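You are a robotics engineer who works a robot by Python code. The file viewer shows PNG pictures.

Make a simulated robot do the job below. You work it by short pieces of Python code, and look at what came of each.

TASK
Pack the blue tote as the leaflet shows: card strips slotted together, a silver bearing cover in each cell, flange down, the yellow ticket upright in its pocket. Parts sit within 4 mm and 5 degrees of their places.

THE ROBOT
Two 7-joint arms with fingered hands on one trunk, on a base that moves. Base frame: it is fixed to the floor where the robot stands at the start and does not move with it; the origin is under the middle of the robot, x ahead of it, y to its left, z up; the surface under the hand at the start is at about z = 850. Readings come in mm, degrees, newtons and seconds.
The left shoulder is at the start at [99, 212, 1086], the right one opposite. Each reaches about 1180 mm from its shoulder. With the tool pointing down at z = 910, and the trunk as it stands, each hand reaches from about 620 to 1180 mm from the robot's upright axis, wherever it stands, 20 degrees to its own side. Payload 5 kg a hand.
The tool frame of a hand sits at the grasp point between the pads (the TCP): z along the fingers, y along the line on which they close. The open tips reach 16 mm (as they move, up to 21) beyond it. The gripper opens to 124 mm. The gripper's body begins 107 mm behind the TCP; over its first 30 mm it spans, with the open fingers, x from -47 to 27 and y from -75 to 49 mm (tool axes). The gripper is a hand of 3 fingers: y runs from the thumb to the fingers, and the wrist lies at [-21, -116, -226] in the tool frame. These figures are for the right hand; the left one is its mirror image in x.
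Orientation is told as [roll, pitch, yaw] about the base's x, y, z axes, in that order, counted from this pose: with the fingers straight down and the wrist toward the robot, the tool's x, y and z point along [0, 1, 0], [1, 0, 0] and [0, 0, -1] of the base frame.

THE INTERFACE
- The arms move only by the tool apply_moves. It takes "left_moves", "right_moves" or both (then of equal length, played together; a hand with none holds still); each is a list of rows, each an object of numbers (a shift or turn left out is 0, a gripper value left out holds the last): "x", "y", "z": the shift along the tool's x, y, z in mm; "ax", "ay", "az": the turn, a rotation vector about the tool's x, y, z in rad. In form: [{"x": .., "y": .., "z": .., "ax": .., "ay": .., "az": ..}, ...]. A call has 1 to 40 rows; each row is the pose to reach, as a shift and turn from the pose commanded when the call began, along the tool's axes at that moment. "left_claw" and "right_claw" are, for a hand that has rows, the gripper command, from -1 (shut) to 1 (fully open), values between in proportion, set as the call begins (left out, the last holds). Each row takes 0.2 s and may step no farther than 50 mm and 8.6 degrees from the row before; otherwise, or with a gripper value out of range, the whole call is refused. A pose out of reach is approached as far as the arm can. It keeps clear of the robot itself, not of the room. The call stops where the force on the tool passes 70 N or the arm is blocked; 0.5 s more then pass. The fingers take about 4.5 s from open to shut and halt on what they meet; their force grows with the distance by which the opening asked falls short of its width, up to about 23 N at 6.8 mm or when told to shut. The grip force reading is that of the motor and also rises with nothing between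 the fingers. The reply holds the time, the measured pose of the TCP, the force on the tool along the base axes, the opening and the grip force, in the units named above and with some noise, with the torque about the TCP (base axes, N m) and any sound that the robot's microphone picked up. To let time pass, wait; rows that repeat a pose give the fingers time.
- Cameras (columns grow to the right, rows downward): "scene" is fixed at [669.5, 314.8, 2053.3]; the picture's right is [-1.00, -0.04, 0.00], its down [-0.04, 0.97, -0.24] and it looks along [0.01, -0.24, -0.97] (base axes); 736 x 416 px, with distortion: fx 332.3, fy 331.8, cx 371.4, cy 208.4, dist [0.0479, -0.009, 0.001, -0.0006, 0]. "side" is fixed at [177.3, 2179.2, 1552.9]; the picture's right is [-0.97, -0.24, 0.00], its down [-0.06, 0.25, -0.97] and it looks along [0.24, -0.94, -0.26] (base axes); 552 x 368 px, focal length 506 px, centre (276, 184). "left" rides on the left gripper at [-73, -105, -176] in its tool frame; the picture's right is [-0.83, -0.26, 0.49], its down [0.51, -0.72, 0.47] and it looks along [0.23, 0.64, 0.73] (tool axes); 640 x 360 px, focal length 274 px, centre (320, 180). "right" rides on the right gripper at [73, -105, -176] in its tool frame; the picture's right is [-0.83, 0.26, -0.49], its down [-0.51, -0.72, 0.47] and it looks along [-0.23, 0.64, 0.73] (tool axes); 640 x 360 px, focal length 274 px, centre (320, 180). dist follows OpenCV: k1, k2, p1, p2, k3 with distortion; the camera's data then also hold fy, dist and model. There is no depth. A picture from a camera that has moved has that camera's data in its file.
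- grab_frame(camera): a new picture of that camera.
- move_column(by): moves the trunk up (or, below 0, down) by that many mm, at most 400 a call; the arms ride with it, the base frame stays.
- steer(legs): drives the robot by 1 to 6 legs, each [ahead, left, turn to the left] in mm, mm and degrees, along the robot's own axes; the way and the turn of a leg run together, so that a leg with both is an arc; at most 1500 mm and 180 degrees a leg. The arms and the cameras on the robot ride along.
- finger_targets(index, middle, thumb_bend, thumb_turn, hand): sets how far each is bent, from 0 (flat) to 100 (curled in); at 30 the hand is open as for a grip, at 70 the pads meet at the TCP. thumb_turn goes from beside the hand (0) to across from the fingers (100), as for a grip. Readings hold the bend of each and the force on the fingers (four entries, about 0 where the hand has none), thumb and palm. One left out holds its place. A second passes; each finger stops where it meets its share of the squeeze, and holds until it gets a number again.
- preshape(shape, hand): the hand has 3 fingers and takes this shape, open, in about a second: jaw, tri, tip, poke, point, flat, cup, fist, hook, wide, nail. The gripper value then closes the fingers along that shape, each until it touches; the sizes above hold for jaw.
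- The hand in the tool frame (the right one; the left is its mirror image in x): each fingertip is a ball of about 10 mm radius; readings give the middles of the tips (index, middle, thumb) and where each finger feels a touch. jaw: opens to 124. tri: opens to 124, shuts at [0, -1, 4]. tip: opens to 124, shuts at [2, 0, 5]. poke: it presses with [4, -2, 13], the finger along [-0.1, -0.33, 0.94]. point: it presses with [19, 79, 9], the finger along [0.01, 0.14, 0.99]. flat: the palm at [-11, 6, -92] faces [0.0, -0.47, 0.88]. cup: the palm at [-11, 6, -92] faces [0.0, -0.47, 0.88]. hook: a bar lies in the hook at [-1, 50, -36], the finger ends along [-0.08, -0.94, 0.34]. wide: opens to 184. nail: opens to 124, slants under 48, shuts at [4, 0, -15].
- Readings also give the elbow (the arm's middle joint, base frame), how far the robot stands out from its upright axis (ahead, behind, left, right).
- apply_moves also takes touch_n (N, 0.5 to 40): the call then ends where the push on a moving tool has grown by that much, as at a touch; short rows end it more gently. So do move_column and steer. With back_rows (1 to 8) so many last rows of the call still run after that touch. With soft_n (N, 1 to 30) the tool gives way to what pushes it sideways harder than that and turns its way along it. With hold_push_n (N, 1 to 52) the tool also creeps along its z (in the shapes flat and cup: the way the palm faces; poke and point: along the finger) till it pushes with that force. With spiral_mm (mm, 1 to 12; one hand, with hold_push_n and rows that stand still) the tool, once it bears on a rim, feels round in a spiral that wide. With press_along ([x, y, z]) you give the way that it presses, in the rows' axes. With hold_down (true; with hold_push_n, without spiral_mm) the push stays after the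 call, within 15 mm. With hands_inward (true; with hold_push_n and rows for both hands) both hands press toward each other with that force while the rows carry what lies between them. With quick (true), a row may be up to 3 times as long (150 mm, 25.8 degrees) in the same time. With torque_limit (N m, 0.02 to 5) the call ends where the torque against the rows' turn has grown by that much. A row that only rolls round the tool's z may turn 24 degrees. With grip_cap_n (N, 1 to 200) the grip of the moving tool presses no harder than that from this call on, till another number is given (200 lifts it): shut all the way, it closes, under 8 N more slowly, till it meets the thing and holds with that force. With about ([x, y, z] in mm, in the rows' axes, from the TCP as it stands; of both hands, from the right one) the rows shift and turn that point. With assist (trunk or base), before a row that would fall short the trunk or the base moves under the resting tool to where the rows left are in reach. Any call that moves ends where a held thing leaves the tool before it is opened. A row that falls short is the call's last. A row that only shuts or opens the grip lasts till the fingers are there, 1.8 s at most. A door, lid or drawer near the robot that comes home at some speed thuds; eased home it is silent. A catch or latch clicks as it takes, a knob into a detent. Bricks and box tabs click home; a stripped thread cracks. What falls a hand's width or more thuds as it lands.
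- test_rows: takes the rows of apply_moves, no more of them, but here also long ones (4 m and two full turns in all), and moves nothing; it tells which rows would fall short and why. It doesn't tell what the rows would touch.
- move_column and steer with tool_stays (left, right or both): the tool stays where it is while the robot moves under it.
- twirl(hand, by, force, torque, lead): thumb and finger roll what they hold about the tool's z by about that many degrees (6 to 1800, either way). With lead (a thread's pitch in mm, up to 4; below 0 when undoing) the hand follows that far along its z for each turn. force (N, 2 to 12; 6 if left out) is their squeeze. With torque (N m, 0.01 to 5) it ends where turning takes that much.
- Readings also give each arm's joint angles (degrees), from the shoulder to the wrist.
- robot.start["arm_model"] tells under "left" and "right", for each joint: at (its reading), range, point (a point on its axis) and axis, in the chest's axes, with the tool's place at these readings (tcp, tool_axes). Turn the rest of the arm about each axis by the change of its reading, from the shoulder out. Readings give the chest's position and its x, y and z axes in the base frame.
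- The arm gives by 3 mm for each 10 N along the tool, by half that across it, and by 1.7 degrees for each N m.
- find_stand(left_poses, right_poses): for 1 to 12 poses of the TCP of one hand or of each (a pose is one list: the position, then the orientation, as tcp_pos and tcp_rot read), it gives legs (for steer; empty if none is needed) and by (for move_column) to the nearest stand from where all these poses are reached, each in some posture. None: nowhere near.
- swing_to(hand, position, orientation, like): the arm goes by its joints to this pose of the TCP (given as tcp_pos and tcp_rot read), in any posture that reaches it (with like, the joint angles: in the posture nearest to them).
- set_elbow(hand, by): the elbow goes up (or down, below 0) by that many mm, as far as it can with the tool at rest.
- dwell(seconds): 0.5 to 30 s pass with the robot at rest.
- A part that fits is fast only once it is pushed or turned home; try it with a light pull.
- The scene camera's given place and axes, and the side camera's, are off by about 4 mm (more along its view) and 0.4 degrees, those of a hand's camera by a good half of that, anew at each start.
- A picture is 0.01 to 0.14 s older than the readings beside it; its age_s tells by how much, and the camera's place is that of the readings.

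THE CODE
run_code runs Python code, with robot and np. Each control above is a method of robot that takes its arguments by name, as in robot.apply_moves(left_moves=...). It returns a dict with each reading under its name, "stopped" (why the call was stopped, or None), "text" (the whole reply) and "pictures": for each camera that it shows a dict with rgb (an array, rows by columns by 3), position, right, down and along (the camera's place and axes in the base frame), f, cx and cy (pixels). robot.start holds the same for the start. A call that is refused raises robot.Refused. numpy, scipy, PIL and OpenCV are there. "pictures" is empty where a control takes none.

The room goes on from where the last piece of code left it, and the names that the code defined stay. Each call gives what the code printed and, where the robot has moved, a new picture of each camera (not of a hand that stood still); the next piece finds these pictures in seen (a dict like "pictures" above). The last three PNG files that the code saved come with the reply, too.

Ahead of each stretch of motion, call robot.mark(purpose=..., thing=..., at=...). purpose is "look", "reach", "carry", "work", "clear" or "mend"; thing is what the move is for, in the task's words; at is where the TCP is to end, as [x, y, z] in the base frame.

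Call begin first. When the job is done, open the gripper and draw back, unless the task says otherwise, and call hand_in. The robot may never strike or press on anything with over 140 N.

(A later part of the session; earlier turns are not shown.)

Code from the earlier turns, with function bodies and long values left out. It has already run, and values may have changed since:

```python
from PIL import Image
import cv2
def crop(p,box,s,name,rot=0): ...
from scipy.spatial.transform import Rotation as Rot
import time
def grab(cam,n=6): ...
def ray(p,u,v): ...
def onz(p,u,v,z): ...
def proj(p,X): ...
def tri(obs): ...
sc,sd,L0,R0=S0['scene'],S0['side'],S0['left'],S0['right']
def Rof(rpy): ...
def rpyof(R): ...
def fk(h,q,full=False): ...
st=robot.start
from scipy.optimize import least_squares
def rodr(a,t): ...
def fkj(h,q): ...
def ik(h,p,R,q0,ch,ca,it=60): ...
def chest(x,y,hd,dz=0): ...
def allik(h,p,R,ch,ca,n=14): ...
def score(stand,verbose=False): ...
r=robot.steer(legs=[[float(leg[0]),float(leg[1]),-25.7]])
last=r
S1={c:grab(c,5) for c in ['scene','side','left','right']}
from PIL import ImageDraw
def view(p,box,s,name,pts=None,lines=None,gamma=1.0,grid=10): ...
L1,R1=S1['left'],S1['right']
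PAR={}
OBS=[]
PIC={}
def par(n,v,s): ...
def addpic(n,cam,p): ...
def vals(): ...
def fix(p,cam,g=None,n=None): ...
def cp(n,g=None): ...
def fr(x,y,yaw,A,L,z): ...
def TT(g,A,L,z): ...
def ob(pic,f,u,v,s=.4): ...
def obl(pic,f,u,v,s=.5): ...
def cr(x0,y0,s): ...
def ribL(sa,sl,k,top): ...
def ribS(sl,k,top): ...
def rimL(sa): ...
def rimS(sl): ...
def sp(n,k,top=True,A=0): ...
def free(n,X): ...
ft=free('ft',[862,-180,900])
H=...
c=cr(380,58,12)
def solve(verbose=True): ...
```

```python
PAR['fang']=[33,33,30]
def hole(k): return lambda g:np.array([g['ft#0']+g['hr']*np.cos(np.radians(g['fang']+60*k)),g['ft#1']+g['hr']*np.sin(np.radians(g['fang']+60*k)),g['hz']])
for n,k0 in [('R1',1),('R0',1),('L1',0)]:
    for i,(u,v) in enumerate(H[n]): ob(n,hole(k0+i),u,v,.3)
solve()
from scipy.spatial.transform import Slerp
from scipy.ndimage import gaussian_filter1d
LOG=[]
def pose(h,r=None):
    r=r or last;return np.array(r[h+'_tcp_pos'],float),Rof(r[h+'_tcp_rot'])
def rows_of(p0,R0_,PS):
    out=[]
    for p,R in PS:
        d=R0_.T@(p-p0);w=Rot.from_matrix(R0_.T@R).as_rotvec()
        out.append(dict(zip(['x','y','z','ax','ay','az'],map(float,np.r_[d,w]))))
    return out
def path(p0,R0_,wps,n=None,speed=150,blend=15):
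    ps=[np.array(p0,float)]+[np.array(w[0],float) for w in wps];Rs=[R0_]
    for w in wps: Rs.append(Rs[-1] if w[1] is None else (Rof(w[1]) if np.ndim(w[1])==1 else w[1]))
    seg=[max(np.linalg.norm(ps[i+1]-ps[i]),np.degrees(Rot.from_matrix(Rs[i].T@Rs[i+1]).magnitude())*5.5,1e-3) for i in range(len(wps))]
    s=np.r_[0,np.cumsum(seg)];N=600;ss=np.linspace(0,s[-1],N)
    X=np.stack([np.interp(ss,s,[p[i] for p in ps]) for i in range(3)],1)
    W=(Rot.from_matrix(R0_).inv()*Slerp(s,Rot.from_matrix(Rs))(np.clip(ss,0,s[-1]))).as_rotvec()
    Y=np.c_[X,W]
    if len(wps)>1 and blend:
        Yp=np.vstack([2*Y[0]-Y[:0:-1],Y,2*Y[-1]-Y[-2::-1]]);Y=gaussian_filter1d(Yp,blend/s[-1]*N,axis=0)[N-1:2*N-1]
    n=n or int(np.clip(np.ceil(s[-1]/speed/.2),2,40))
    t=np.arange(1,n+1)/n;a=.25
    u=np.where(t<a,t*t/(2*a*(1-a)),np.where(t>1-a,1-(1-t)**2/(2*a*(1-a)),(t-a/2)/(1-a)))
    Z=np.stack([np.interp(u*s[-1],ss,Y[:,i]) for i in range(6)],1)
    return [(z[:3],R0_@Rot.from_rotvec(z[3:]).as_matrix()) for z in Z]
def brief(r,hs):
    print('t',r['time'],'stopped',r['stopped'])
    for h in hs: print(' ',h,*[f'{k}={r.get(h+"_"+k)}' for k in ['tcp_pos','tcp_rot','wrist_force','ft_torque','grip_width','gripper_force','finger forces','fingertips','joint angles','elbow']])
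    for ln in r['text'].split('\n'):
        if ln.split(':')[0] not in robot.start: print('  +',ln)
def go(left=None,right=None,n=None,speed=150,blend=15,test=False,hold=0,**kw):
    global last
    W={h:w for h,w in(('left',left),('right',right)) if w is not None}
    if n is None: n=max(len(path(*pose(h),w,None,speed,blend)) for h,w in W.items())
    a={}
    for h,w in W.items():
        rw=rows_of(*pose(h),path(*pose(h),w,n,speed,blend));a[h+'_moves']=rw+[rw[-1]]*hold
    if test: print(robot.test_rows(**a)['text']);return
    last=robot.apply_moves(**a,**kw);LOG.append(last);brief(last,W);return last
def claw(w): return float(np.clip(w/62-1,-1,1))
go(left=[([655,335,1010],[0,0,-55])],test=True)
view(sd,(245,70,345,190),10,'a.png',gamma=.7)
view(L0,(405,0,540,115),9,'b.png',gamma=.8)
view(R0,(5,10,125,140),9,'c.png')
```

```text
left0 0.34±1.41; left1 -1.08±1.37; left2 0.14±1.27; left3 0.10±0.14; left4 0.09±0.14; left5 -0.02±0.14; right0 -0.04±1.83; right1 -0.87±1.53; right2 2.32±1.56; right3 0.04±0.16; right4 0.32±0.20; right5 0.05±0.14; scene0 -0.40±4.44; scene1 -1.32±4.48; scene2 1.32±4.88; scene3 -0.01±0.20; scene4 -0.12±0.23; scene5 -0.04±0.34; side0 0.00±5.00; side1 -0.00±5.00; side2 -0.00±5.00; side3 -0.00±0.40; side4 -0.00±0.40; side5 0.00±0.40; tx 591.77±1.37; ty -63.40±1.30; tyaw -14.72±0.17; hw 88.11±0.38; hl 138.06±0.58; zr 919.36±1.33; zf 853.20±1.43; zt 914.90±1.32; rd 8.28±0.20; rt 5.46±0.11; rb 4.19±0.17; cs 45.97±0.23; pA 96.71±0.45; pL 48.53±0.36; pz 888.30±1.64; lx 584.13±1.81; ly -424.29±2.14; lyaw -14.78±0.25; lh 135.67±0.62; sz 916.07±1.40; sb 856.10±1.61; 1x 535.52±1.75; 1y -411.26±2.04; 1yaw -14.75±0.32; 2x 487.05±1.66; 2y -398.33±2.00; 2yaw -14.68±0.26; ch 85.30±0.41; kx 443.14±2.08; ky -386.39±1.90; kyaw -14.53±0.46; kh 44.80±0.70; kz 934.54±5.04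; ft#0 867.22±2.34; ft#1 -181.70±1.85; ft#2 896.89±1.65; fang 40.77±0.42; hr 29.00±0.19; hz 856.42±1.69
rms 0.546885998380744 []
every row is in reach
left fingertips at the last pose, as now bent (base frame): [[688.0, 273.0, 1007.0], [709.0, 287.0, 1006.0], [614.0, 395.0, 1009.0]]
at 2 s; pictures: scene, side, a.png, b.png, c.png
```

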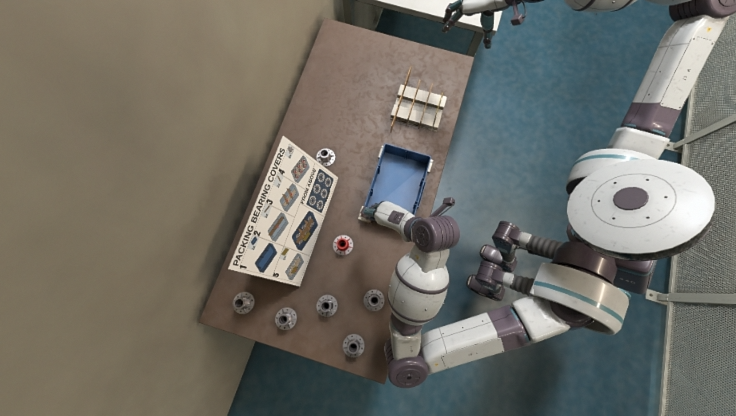

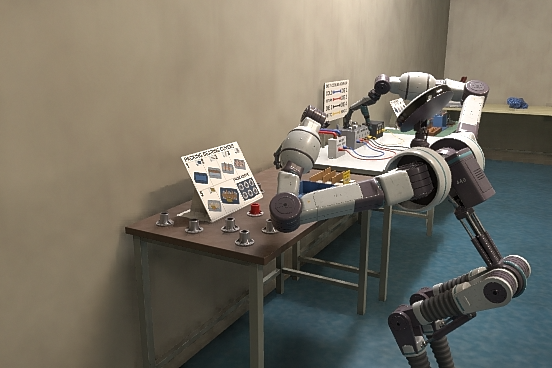

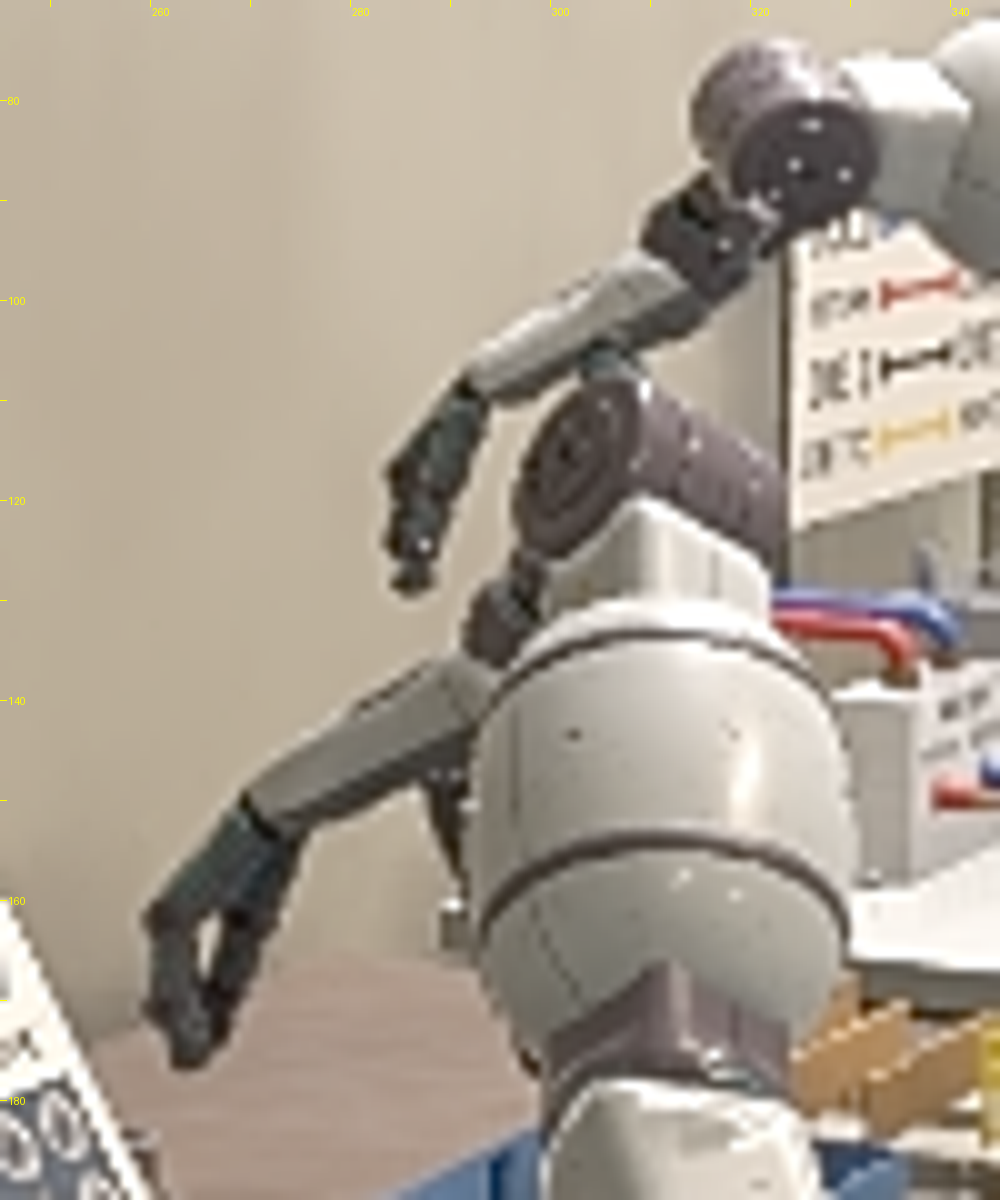

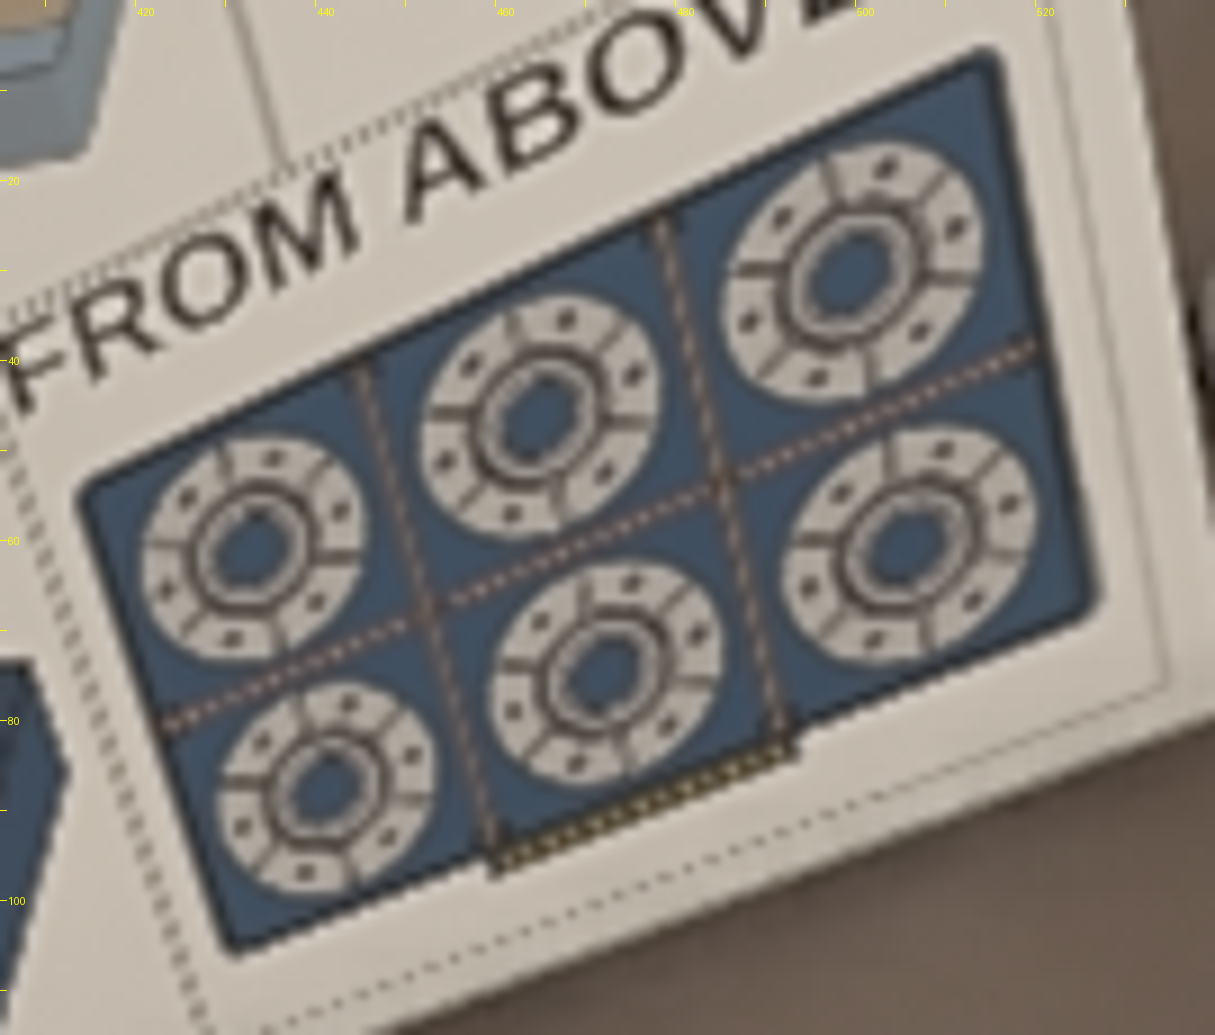

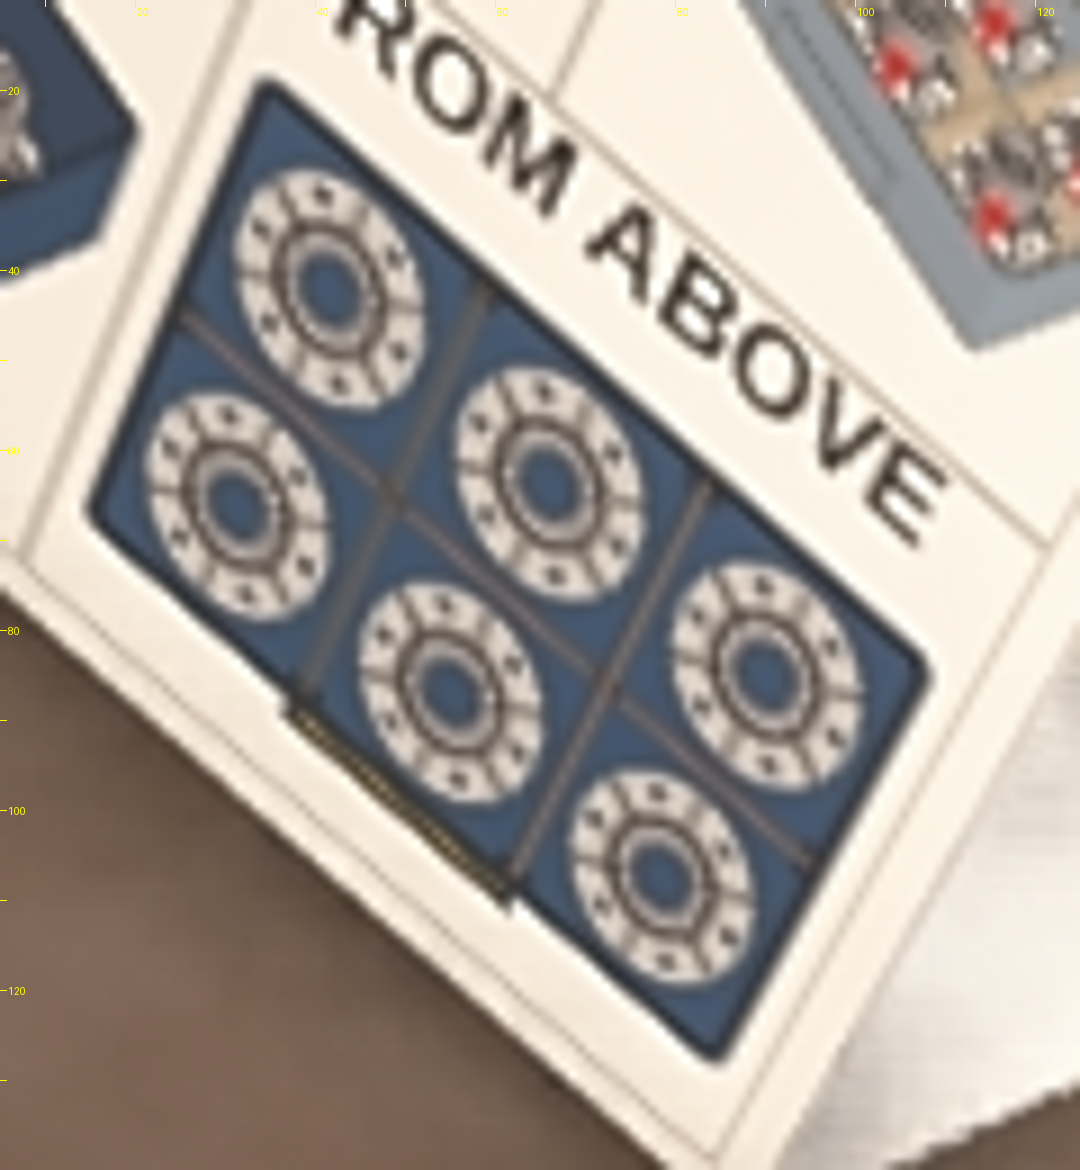

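```python
def chnow(): return np.array(last['chest position']),np.array(last['chest axes']).T
ch,ca=chnow();g=vals()
tgt=fr(g['lx'],g['ly'],g['lyaw'],0,3,1060)
for q0 in ([117,57,-74,107,64,-71,41],[95,70,-40,107,74,-71,41]):
    q,e,mg,el=ik('right',tgt,Rof([0,0,-14.7]),q0,ch,ca,20);print(q.round(),e,el)
    qs=np.array(last['right_joint angles'])
    for t in np.linspace(0,1,6):
        P_,R_,J,pts=fkj('right',qs+(q-qs)*t);print('   ',(ch+ca@P_).round(),rpyof(ca@R_).round(),(ch+ca@pts[3]).round())
go(right=[(tgt,[0,0,-14.7]),(tgt-[0,0,155],None),(tgt-[0,0,50],None),([592,-63,1000],None),([592,-63,900],None)],n=40,test=True)
print('sign',tri([(sd,335,81),(sd,335,81.5)])[0] if 0 else '')
```

```text
[129.  53. -69.  97.  74. -81.  32.] 1.6077746776921858e-13 [  73.16 -520.37 1114.62]
    [ 399. -488. 1155.] [  0.   0. -25.] [-155. -459. 1334.]
    [ 306. -599. 1126.] [  7.  -2. -37.] [-242. -476. 1237.]
    [ 296. -632. 1053.] [ 15.   1. -40.] [-244. -500. 1124.]
    [ 373. -599.  999.] [ 18.   2. -34.] [-168. -524. 1048.]
    [ 488. -518. 1003.] [ 14.   2. -24.] [ -47. -537. 1042.]
    [ 585. -421. 1060.] [  0.  -0. -15.] [  73. -520. 1115.]
[117.  49. -52.  97.  67. -90.  29.] 1.1368683772161603e-13 [ 101.81 -511.04 1055.5 ]
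    [ 399. -488. 1155.] [  0.   0. -25.] [-155. -459. 1334.]
    [ 308. -598. 1128.] [  6.  -2. -36.] [-237. -480. 1231.]
    [ 293. -636. 1057.] [ 12.   0. -39.] [-237. -503. 1114.]
    [ 362. -610. 1000.] [ 15.   2. -34.] [-161. -524. 1027.]
    [ 477. -532. 1001.] [ 12.   2. -25.] [ -34. -531. 1004.]
    [ 585. -421. 1060.] [  0.  -0. -15.] [ 102. -511. 1055.]
right hand would fall short: row 31, 32, 33, 34, 35, 36, 37, 38, 39, 40 (row 31: joint 2 at its end (1 is at the shoulder); short by 7.0 mm and 0.0 degrees; another posture of the arm reaches the last pose; with assist the robot looks for a place from which the rows are in reach)
right fingertips at the last pose, as now bent (base frame): [[662.0, -71.0, 895.0], [657.0, -96.0, 894.0], [522.0, -44.0, 897.0]]
sign
at 2 s; pictures: scene, side
```

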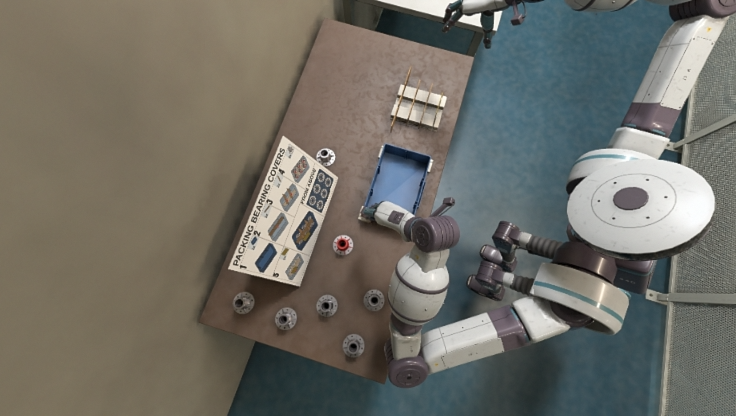

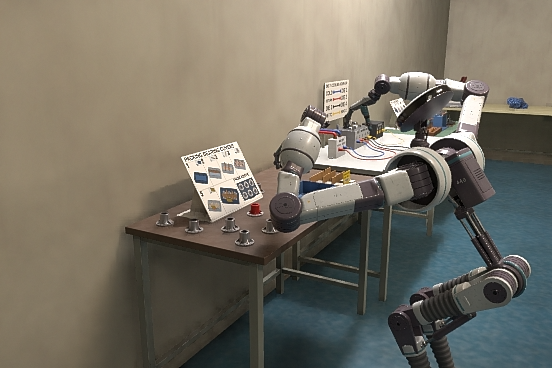

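```python
tgt=fr(g['lx'],g['ly'],g['lyaw'],-15,3,1075)
robot.mark(purpose='reach',thing='long card strip',at=[585,-421,908])
last=robot.swing_to(hand='right',position=[float(x) for x in tgt],orientation=[0,0,-14.7],like=[127,54,-65,100,74,-84,32]);LOG.append(last);brief(last,['right'])
R2=grab('right',5)
```

```text
t 8.5 stopped None
  right tcp_pos=[570.4, -417.2, 1075.5] tcp_rot=[0.2, 0.0, -14.9] wrist_force=[0.1, -0.4, 0.4] ft_torque=[-0.01, 0.05, 0.0] grip_width=123.7 gripper_force=0.1 finger forces=[0.1, 0.0, 0.1, 0.0, 0.0, 0.1] fingertips=[[9.0, 71.5, 4.3], [-15.7, 71.3, 5.1], [0.1, -72.0, 2.5]] joint angles=[125.0, 52.6, -62.0, 98.5, 72.9, -85.8, 32.0] elbow=[73.3, -518.4, 1097.8]
at 9 s; pictures: scene, right, side
```

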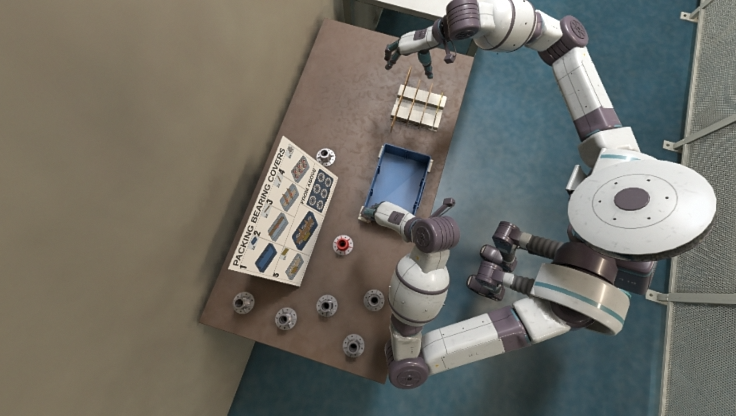

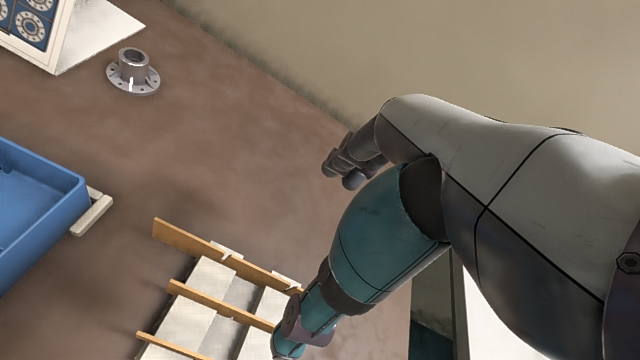

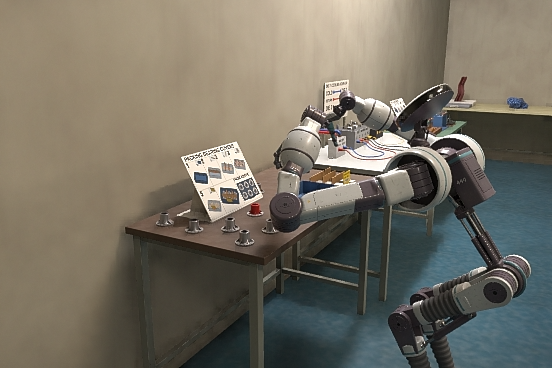

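```python
robot.mark(purpose='reach',thing='long card strip',at=[585,-421,908])
go(right=[(fr(g['lx'],g['ly'],g['lyaw'],0,2,950),[0,0,-14.7])],left=[([655,325,1000],[0,0,-55])],n=15,right_claw=claw(26),left_claw=claw(66))
S3={c:grab(c,5) for c in ['scene','left','right']};R3=S3['right'];L3=S3['left']
```

```text
t 11.8 stopped None
  left tcp_pos=[656.6, 324.6, 998.3] tcp_rot=[0.3, 0.0, -54.8] wrist_force=[0.2, -0.7, -0.1] ft_torque=[0.02, 0.02, -0.02] grip_width=64.4 gripper_force=0.1 finger forces=[0.0, 0.0, 0.0, 0.1, 0.0, 0.1] fingertips=[[-7.3, 42.8, 5.3], [15.1, 41.9, 5.7], [-0.1, -45.0, 2.8]] joint angles=[83.3, 96.3, -31.4, 121.4, 102.6, -64.2, -1.2] elbow=[324.2, 760.9, 1133.4]
  right tcp_pos=[584.5, -423.5, 950.2] tcp_rot=[-0.2, -0.2, -14.4] wrist_force=[-0.6, 0.8, 0.2] ft_torque=[-0.02, 0.02, 0.03] grip_width=27.8 gripper_force=0.1 finger forces=[0.1, 0.0, 0.0, 0.1, 0.1, 0.0] fingertips=[[8.3, 21.8, 5.3], [-16.5, 22.9, 4.9], [0.7, -23.7, 3.0]] joint angles=[116.1, 54.6, -65.4, 101.2, 66.9, -76.0, 33.3] elbow=[57.8, -523.6, 1049.6]
  + left joints allow a turn about the tool's z of: [100.0, -80.0]
  + right joints allow a turn about the tool's z of: [160.0, -180.0]
at 12 s; pictures: scene, right, left, side
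```

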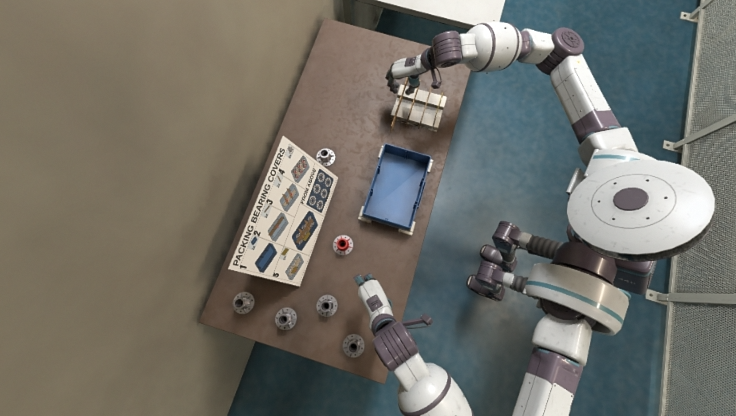

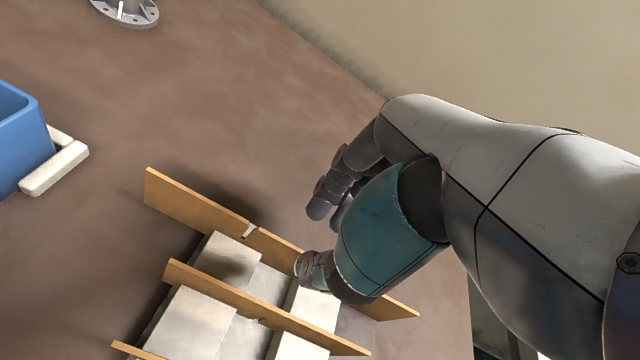

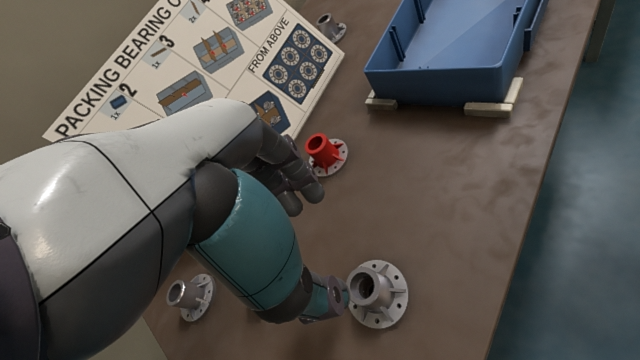

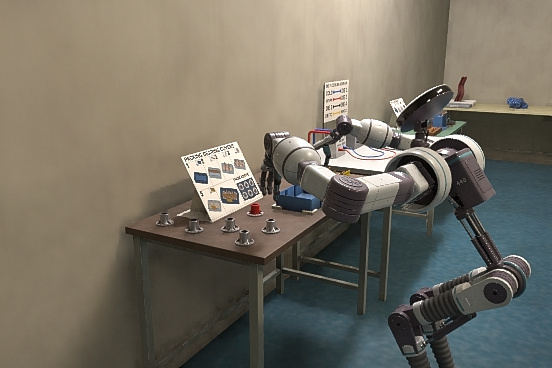

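```python
for n,c,p in [('R2','right',R2),('R3','right',R3),('L3','left',L3)]: addpic(n,c,p)
def modelpts(g):
    fs=[sp(n,k,t) for n in 'l12k' for k in(1,-1) for t in (1,0)]+[ft]+[hole(k) for k in range(6)]+[ribL(a,b,k,t) for a in(1,-1) for b in(1,-1) for k in(1,-1) for t in(1,0)]+[ribS(b,k,t) for b in(1,-1) for k in(1,-1) for t in(1,0)]
    return [f(g) for f in fs]+[TT(g,a*g['hw'],b*g['hl'],g['zr']) for a in (1,-1) for b in np.linspace(-1,1,9)]+[TT(g,a*g['hw'],b*g['hl'],g['zr']) for b in (1,-1) for a in np.linspace(-1,1,7)]
g=vals();mp=modelpts(g)
p_,R_=pose('right');tips=[p_+R_@np.array(t) for t in last['right_fingertips']]
view(cp('R3'),(100,150,430,360),5,'a.png',mp+tips,gamma=.7)
view(cp('R2'),(0,40,230,345),5,'b.png',mp,gamma=.8)
view(cp('L3'),(305,0,555,125),6,'c.png',mp,gamma=.6)
for n,h in [('R3','right'),('L3','left')]:
    p_,R_=pose(h);q=PIC[n][1];print(R_.T@(q['position']-p_),*[(R_.T@q[k]).round(4).tolist() for k in('right','down','along')])
```

```text
[  73.19 -104.03 -174.82] [-0.8302, 0.2637, -0.4912] [-0.5074, -0.7222, 0.4701] [-0.2308, 0.6395, 0.7333]
[ -72.1  -104.86 -174.28] [-0.8306, -0.2631, 0.4908] [0.5076, -0.7202, 0.4731] [0.229, 0.642, 0.7317]
at 12 s; pictures: a.png, b.png, c.png
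```

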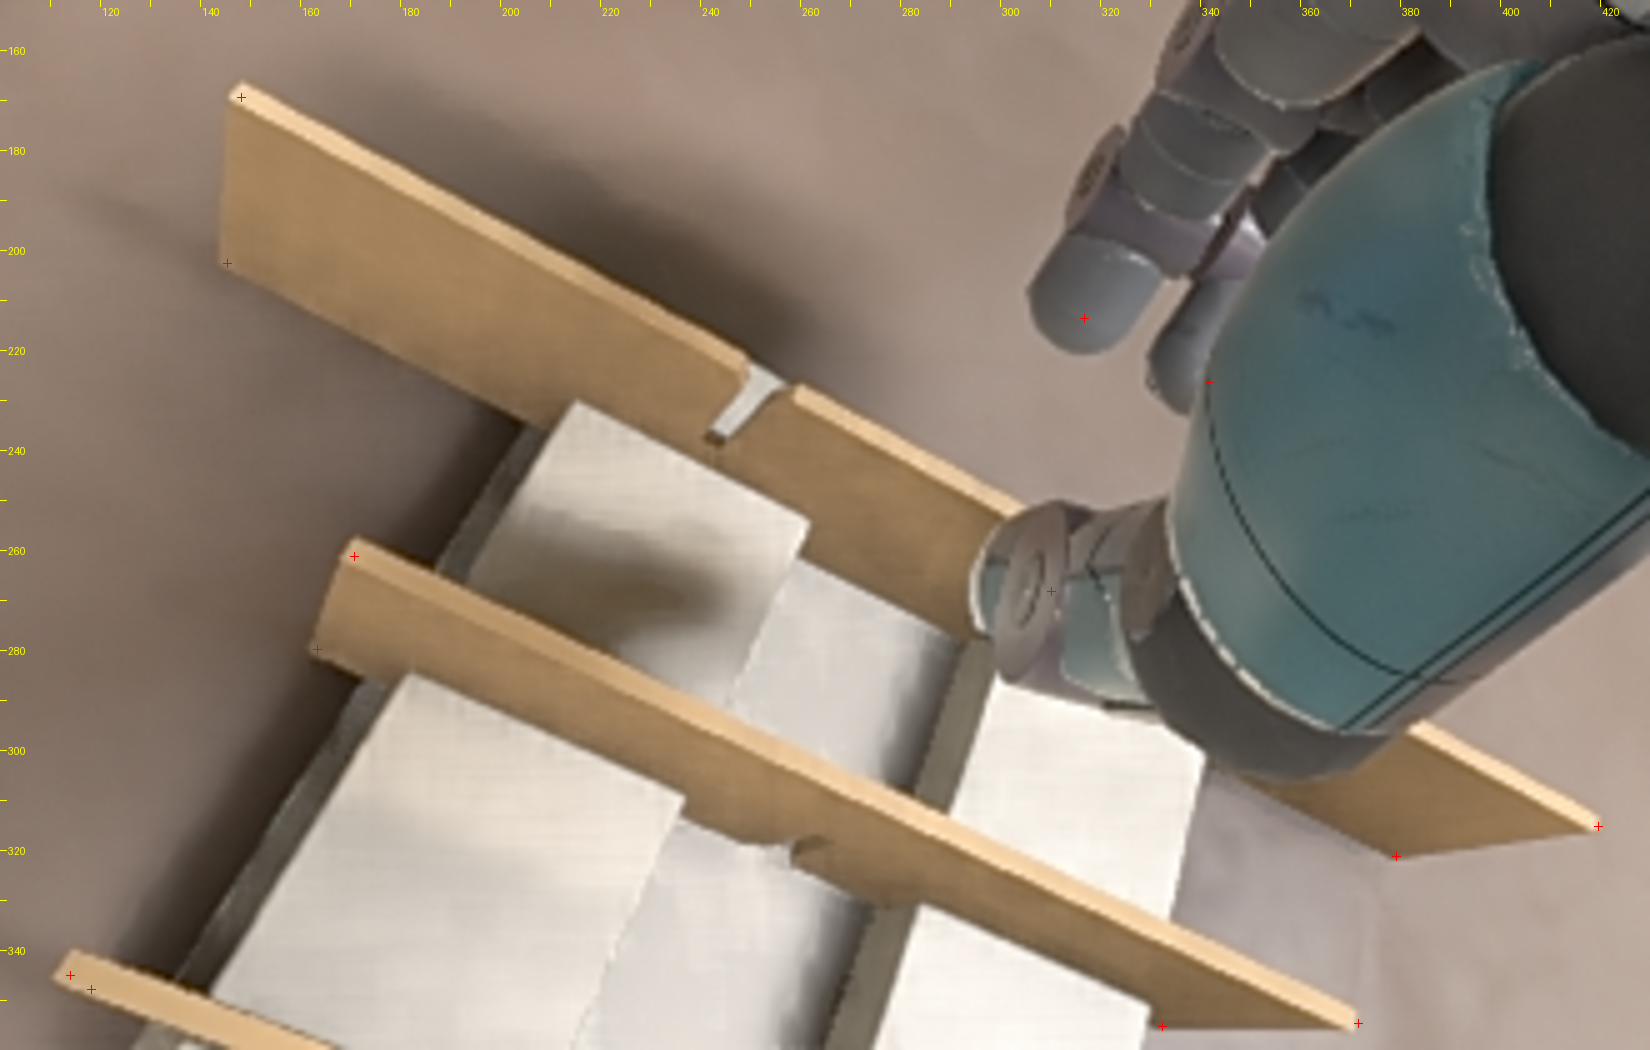

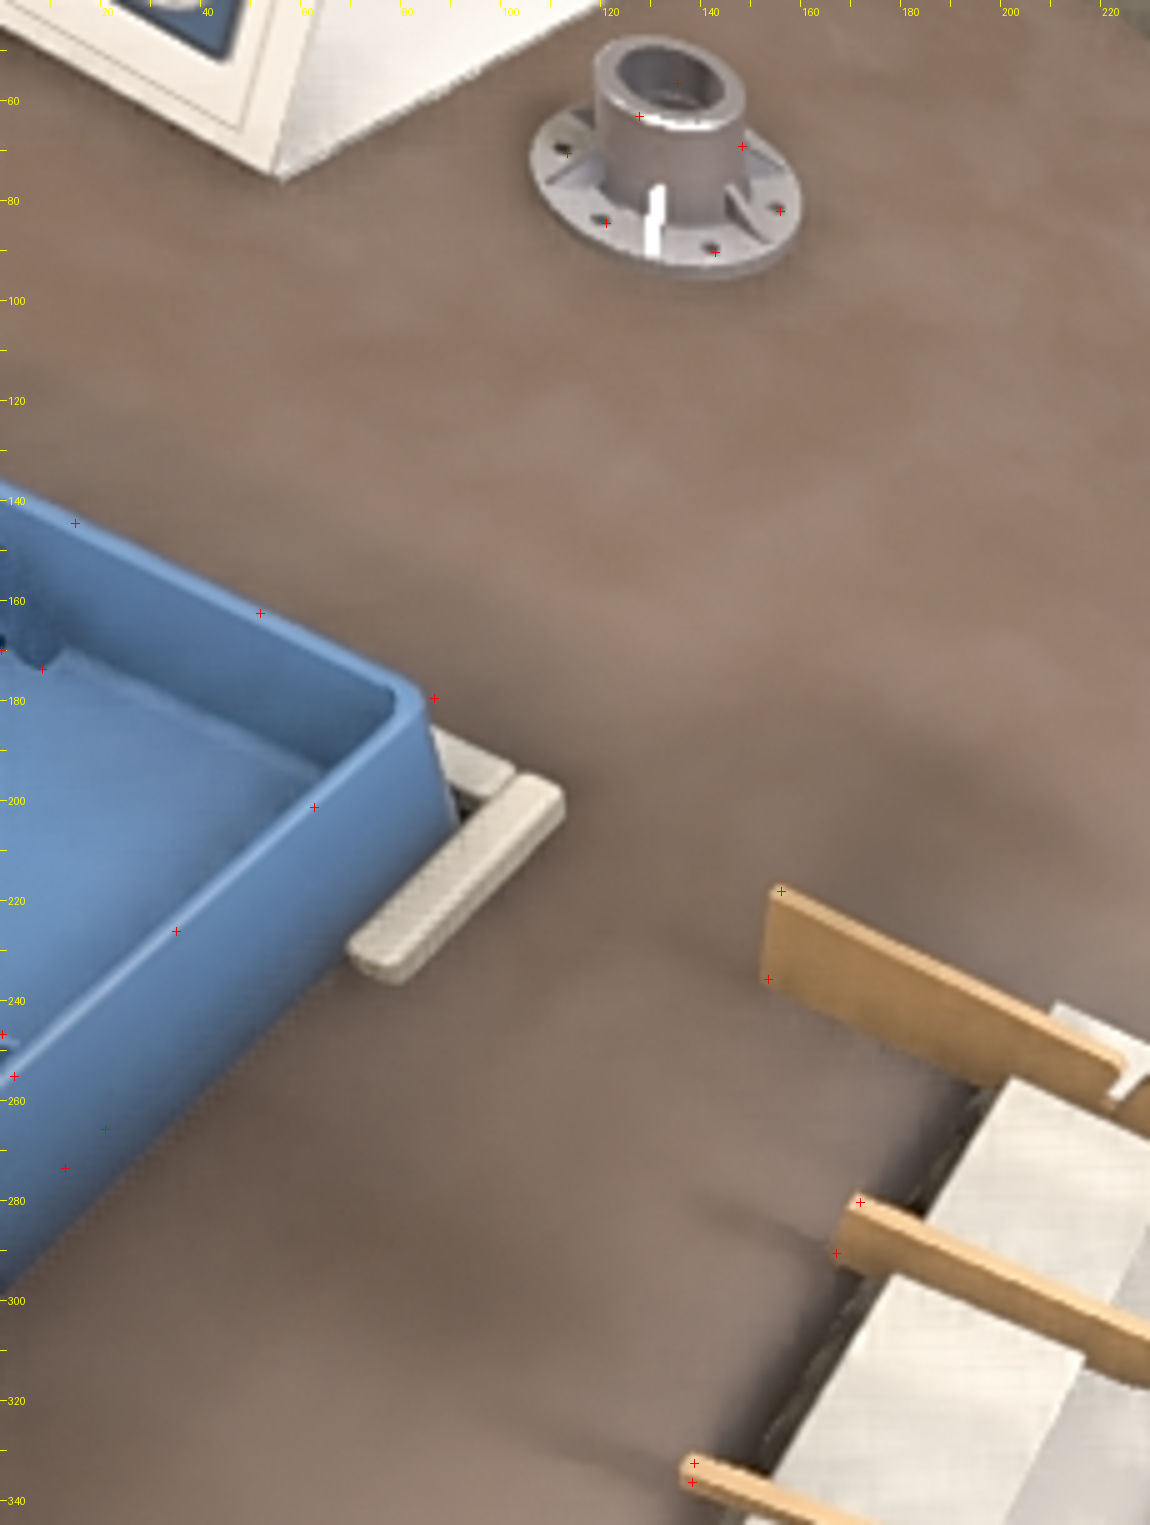

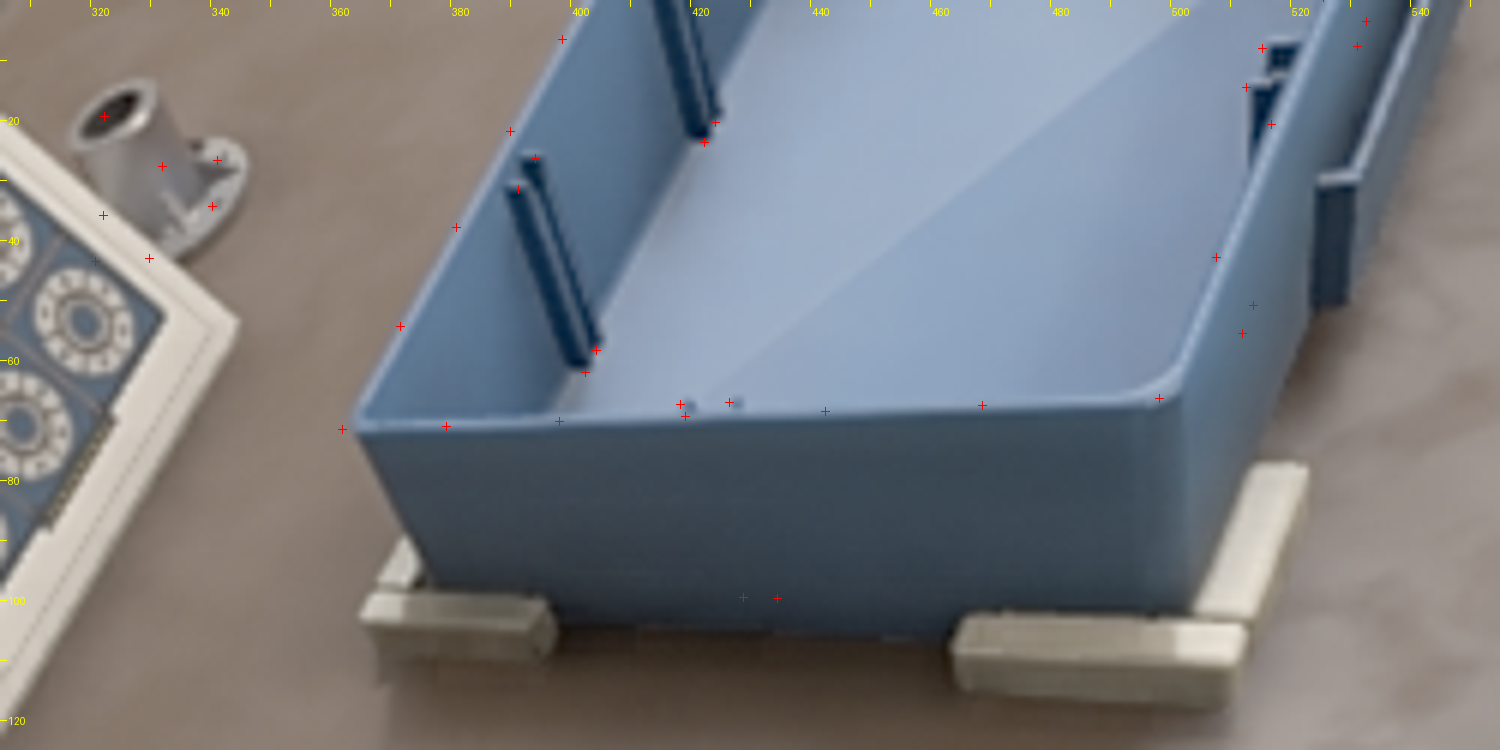

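```python
c=cr(100,150,5)
for f,uv in [(sp('l',1),(235,89)),(sp('l',1,0,-1.5),(218,266)),(sp('l',-1),(1599,826)),(sp('l',-1,0,-1.5),(1394,859)),(sp('1',1),(348,545)),(sp('1',1,0,-1.5),(308,652)),(sp('1',-1),(1356,1021)),(sp('1',-1,0,-1.5),(1158,1029)),(sp('2',1),(62,963))]: ob('R3',f,*c(*uv),s=.35)
c=cr(0,40,5)
for f,uv in [(sp('l',1),(775,888)),(sp('l',1,0,-1.5),(760,979)),(sp('1',1),(852,1198)),(sp('2',1),(686,1461)),(ft,(670,77)),(hole(1),(563,148)),(hole(2),(601,219)),(hole(3),(711,248)),(hole(4),(776,207))]: ob('R2',f,*c(*uv),s=.35)
for f,uv in [(rimL(1),(100,534)),(rimL(1),(330,648)),(rimS(-1),(300,810)),(rimS(-1),(60,1030))]: obl('R2',f,*c(*uv))
c=cr(305,0,6)
for f,uv in [(ft,(109,114)),(ribL(1,1,1,1),(524,184)),(ribL(1,1,-1,1),(540,153)),(ribL(1,1,1,0),(591,367)),(ribL(1,1,-1,0),(602,344)),(ribL(1,-1,1,0),(710,138)),(ribL(1,-1,-1,0),(721,117)),(ribS(1,1,1),(688,402)),(ribS(1,-1,1),(737,399)),(ribL(-1,1,1,1),(1252,82)),(ribL(-1,1,-1,1),(1268,43)),(lambda g:TT(g,-g['pA'],g['pL'],g['pz']),(1353,177))]: ob('L3',f,*c(*uv))
for f,uv in [(rimL(1),(420,302)),(rimL(1),(560,52)),(rimS(1),(480,425)),(rimS(1),(1050,402)),(rimL(-1),(1220,262)),(rimL(-1),(1315,40))]: obl('L3',f,*c(*uv))
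for k in PAR:
    if '_' in k: PAR[k][2]=.3 if int(k[-1])<3 else .05
t=time.time();solve();print(time.time()-t)
print({n:np.round([PAR[f'{n}_{i}'][0] for i in range(6)],2).tolist() for n in PIC if n+'_0' in PAR})
MS={'left':[],'right':[]}
def addmount(h,r,q):
    p_,R_=pose(h,r);MS[h].append((R_.T@(q['position']-p_),R_.T@np.array([q['right'],q['down'],q['along']]).T))
addmount('left',st,L0);addmount('right',st,R0);addmount('left',r,L1);addmount('right',r,R1);addmount('right',LOG[0],R2);addmount('right',last,R3);addmount('left',last,L3)
def mount(h):
    Mx=np.diag([-1,1,1.]);o='left' if h=='right' else 'right'
    al=MS[h]+[(Mx@t,Mx@M@Mx) for t,M in MS[o]]
    return np.mean([a[0] for a in al],0),Rot.from_matrix([a[1] for a in al]).mean().as_matrix()
def tcpcam(h,q):
    t,M=mount(h);R=Rot.from_matrix(np.array([q['right'],q['down'],q['along']]).T).as_matrix()@M.T
    return q['position']-R@t,R
print([m[0] for h in MS for m in MS[h]]);p_,R_=tcpcam('right',R3);print(p_,rpyof(R_))
```

```text
left0 0.32±0.98; left1 -0.83±1.03; left2 0.14±1.16; left3 0.01±0.10; left4 0.01±0.10; left5 -0.05±0.11; right0 -0.29±1.30; right1 -0.71±1.22; right2 3.01±1.24; right3 0.02±0.11; right4 0.17±0.10; right5 0.09±0.11; scene0 -0.45±4.44; scene1 -1.06±4.47; scene2 1.47±4.89; scene3 -0.06±0.20; scene4 -0.12±0.22; scene5 -0.03±0.34; side0 0.00±5.00; side1 -0.00±5.00; side2 -0.00±5.00; side3 0.00±0.40; side4 -0.00±0.40; side5 -0.00±0.40; tx 591.72±0.86; ty -62.45±0.82; tyaw -14.63±0.12; hw 87.99±0.23; hl 137.87±0.34; zr 919.24±1.21; zf 853.76±1.25; zt 915.18±1.20; rd 8.43±0.17; rt 5.45±0.10; rb 4.20±0.16; cs 45.86±0.16; pA 96.45±0.29; pL 48.41±0.27; pz 888.70±1.29; lx 584.12±1.33; ly -422.62±1.29; lyaw -14.88±0.16; lh 135.53±0.38; sz 915.98±1.23; sb 855.84±1.30; 1x 535.82±1.31; 1y -409.54±1.26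; 1yaw -14.86±0.16; 2x 487.37±1.30; 2y -396.70±1.25; 2yaw -14.77±0.21; ch 85.31±0.24; kx 443.40±1.84; ky -385.07±1.27; kyaw -14.53±0.45; kh 44.75±0.68; kz 934.26±5.00; ft#0 866.89±1.26; ft#1 -180.07±1.10; ft#2 897.23±1.36; fang 40.77±0.37; hr 28.97±0.15; hz 856.76±1.37
rms 0.5867416030487033 []
1.4537301063537598
{'L0': [-0.13, 0.09, 0.06, 0.01, -0.0, 0.03], 'L1': [0.27, -0.16, -0.01, 0.01, 0.03, -0.03], 'R0': [-0.1, -0.32, 0.02, 0.09, -0.03, 0.03], 'R1': [-0.08, -0.08, 0.01, -0.0, 0.01, 0.02], 'R2': [0.19, 0.05, 0.27, -0.03, 0.05, -0.03], 'R3': [-0.01, 0.33, -0.23, -0.03, -0.02, -0.01], 'L3': [-0.12, 0.04, -0.04, -0.02, -0.03, -0.0]}
[array([ -74.2 , -103.2 , -174.37]), array([ -71.  , -104.93, -174.52]), array([ -72.1 , -104.86, -174.28]), array([  72.9, -104.7, -175.4]), array([  73.34, -104.23, -174.85]), array([  73.34, -105.45, -174.35]), array([  73.19, -104.03, -174.82])]
[ 584.84 -423.14  950.19] [ -0.18  -0.11 -14.37]
at 12 s; pictures: none, as the robot has not moved
```

```python
g=vals()
gp=fr(g['lx'],g['ly'],g['lyaw'],0.3,0,906)
robot.mark(purpose='reach',thing='long card strip',at=gp.tolist())
go(right=[(gp,[0,0,-14.8])],n=6,right_claw=claw(17),touch_n=4)
R4=grab('right',3);print(tcpcam('right',R4)[0])
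if last['stopped'] is None:
    last=robot.apply_moves(right_moves=[{}],right_claw=-1);LOG.append(last);brief(last,['right'])
R5=grab('right',4)
view(fix(R5,'right'),(60,100,460,360),4,'a.png',modelpts(g),gamma=.7)
```

```text
t 14.3 stopped None
  right tcp_pos=[583.9, -421.4, 904.6] tcp_rot=[-0.2, 0.0, -14.9] wrist_force=[-0.8, 0.4, 0.1] ft_torque=[0.0, -0.01, 0.02] grip_width=15.9 gripper_force=0.1 finger forces=[0.0, 0.0, 0.1, 0.0, 0.1, 0.1] fingertips=[[8.6, 18.3, 4.7], [-15.9, 17.7, 5.0], [-0.6, -19.4, 4.2]] joint angles=[113.0, 55.2, -66.9, 102.2, 64.1, -72.8, 35.2] elbow=[49.5, -520.7, 1031.5]
  + right joints allow a turn about the tool's z of: [150.0, -190.0]
[ 585.21 -420.84  905.88]
t 15.8 stopped None
  right tcp_pos=[583.7, -421.5, 904.6] tcp_rot=[-0.2, 0.0, -14.9] wrist_force=[0.2, 0.1, 0.4] ft_torque=[0.0, -0.01, -0.03] grip_width=0.0 gripper_force=23.5 finger forces=[15.8, 6.0, 0.1, 0.0, 22.0, 0.0] fingertips=[[8.8, 8.5, 4.7], [-14.2, 9.0, 4.0], [1.0, -9.2, 3.0]] joint angles=[112.9, 55.2, -66.9, 102.2, 64.0, -72.8, 35.3] elbow=[49.5, -520.7, 1031.5]
  + left_mean force: [0.03, 0.15, 0.14]
  + right_mean force: [-0.07, 0.07, 0.19]
  + right_touch: [[9.4, 2.5, 5.2], [-15.2, 2.4, 3.2], [0.8, -1.2, 3.5]]
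  + right joints allow a turn about the tool's z of: [150.0, -190.0]
at 16 s; pictures: scene, right, side, a.png
```

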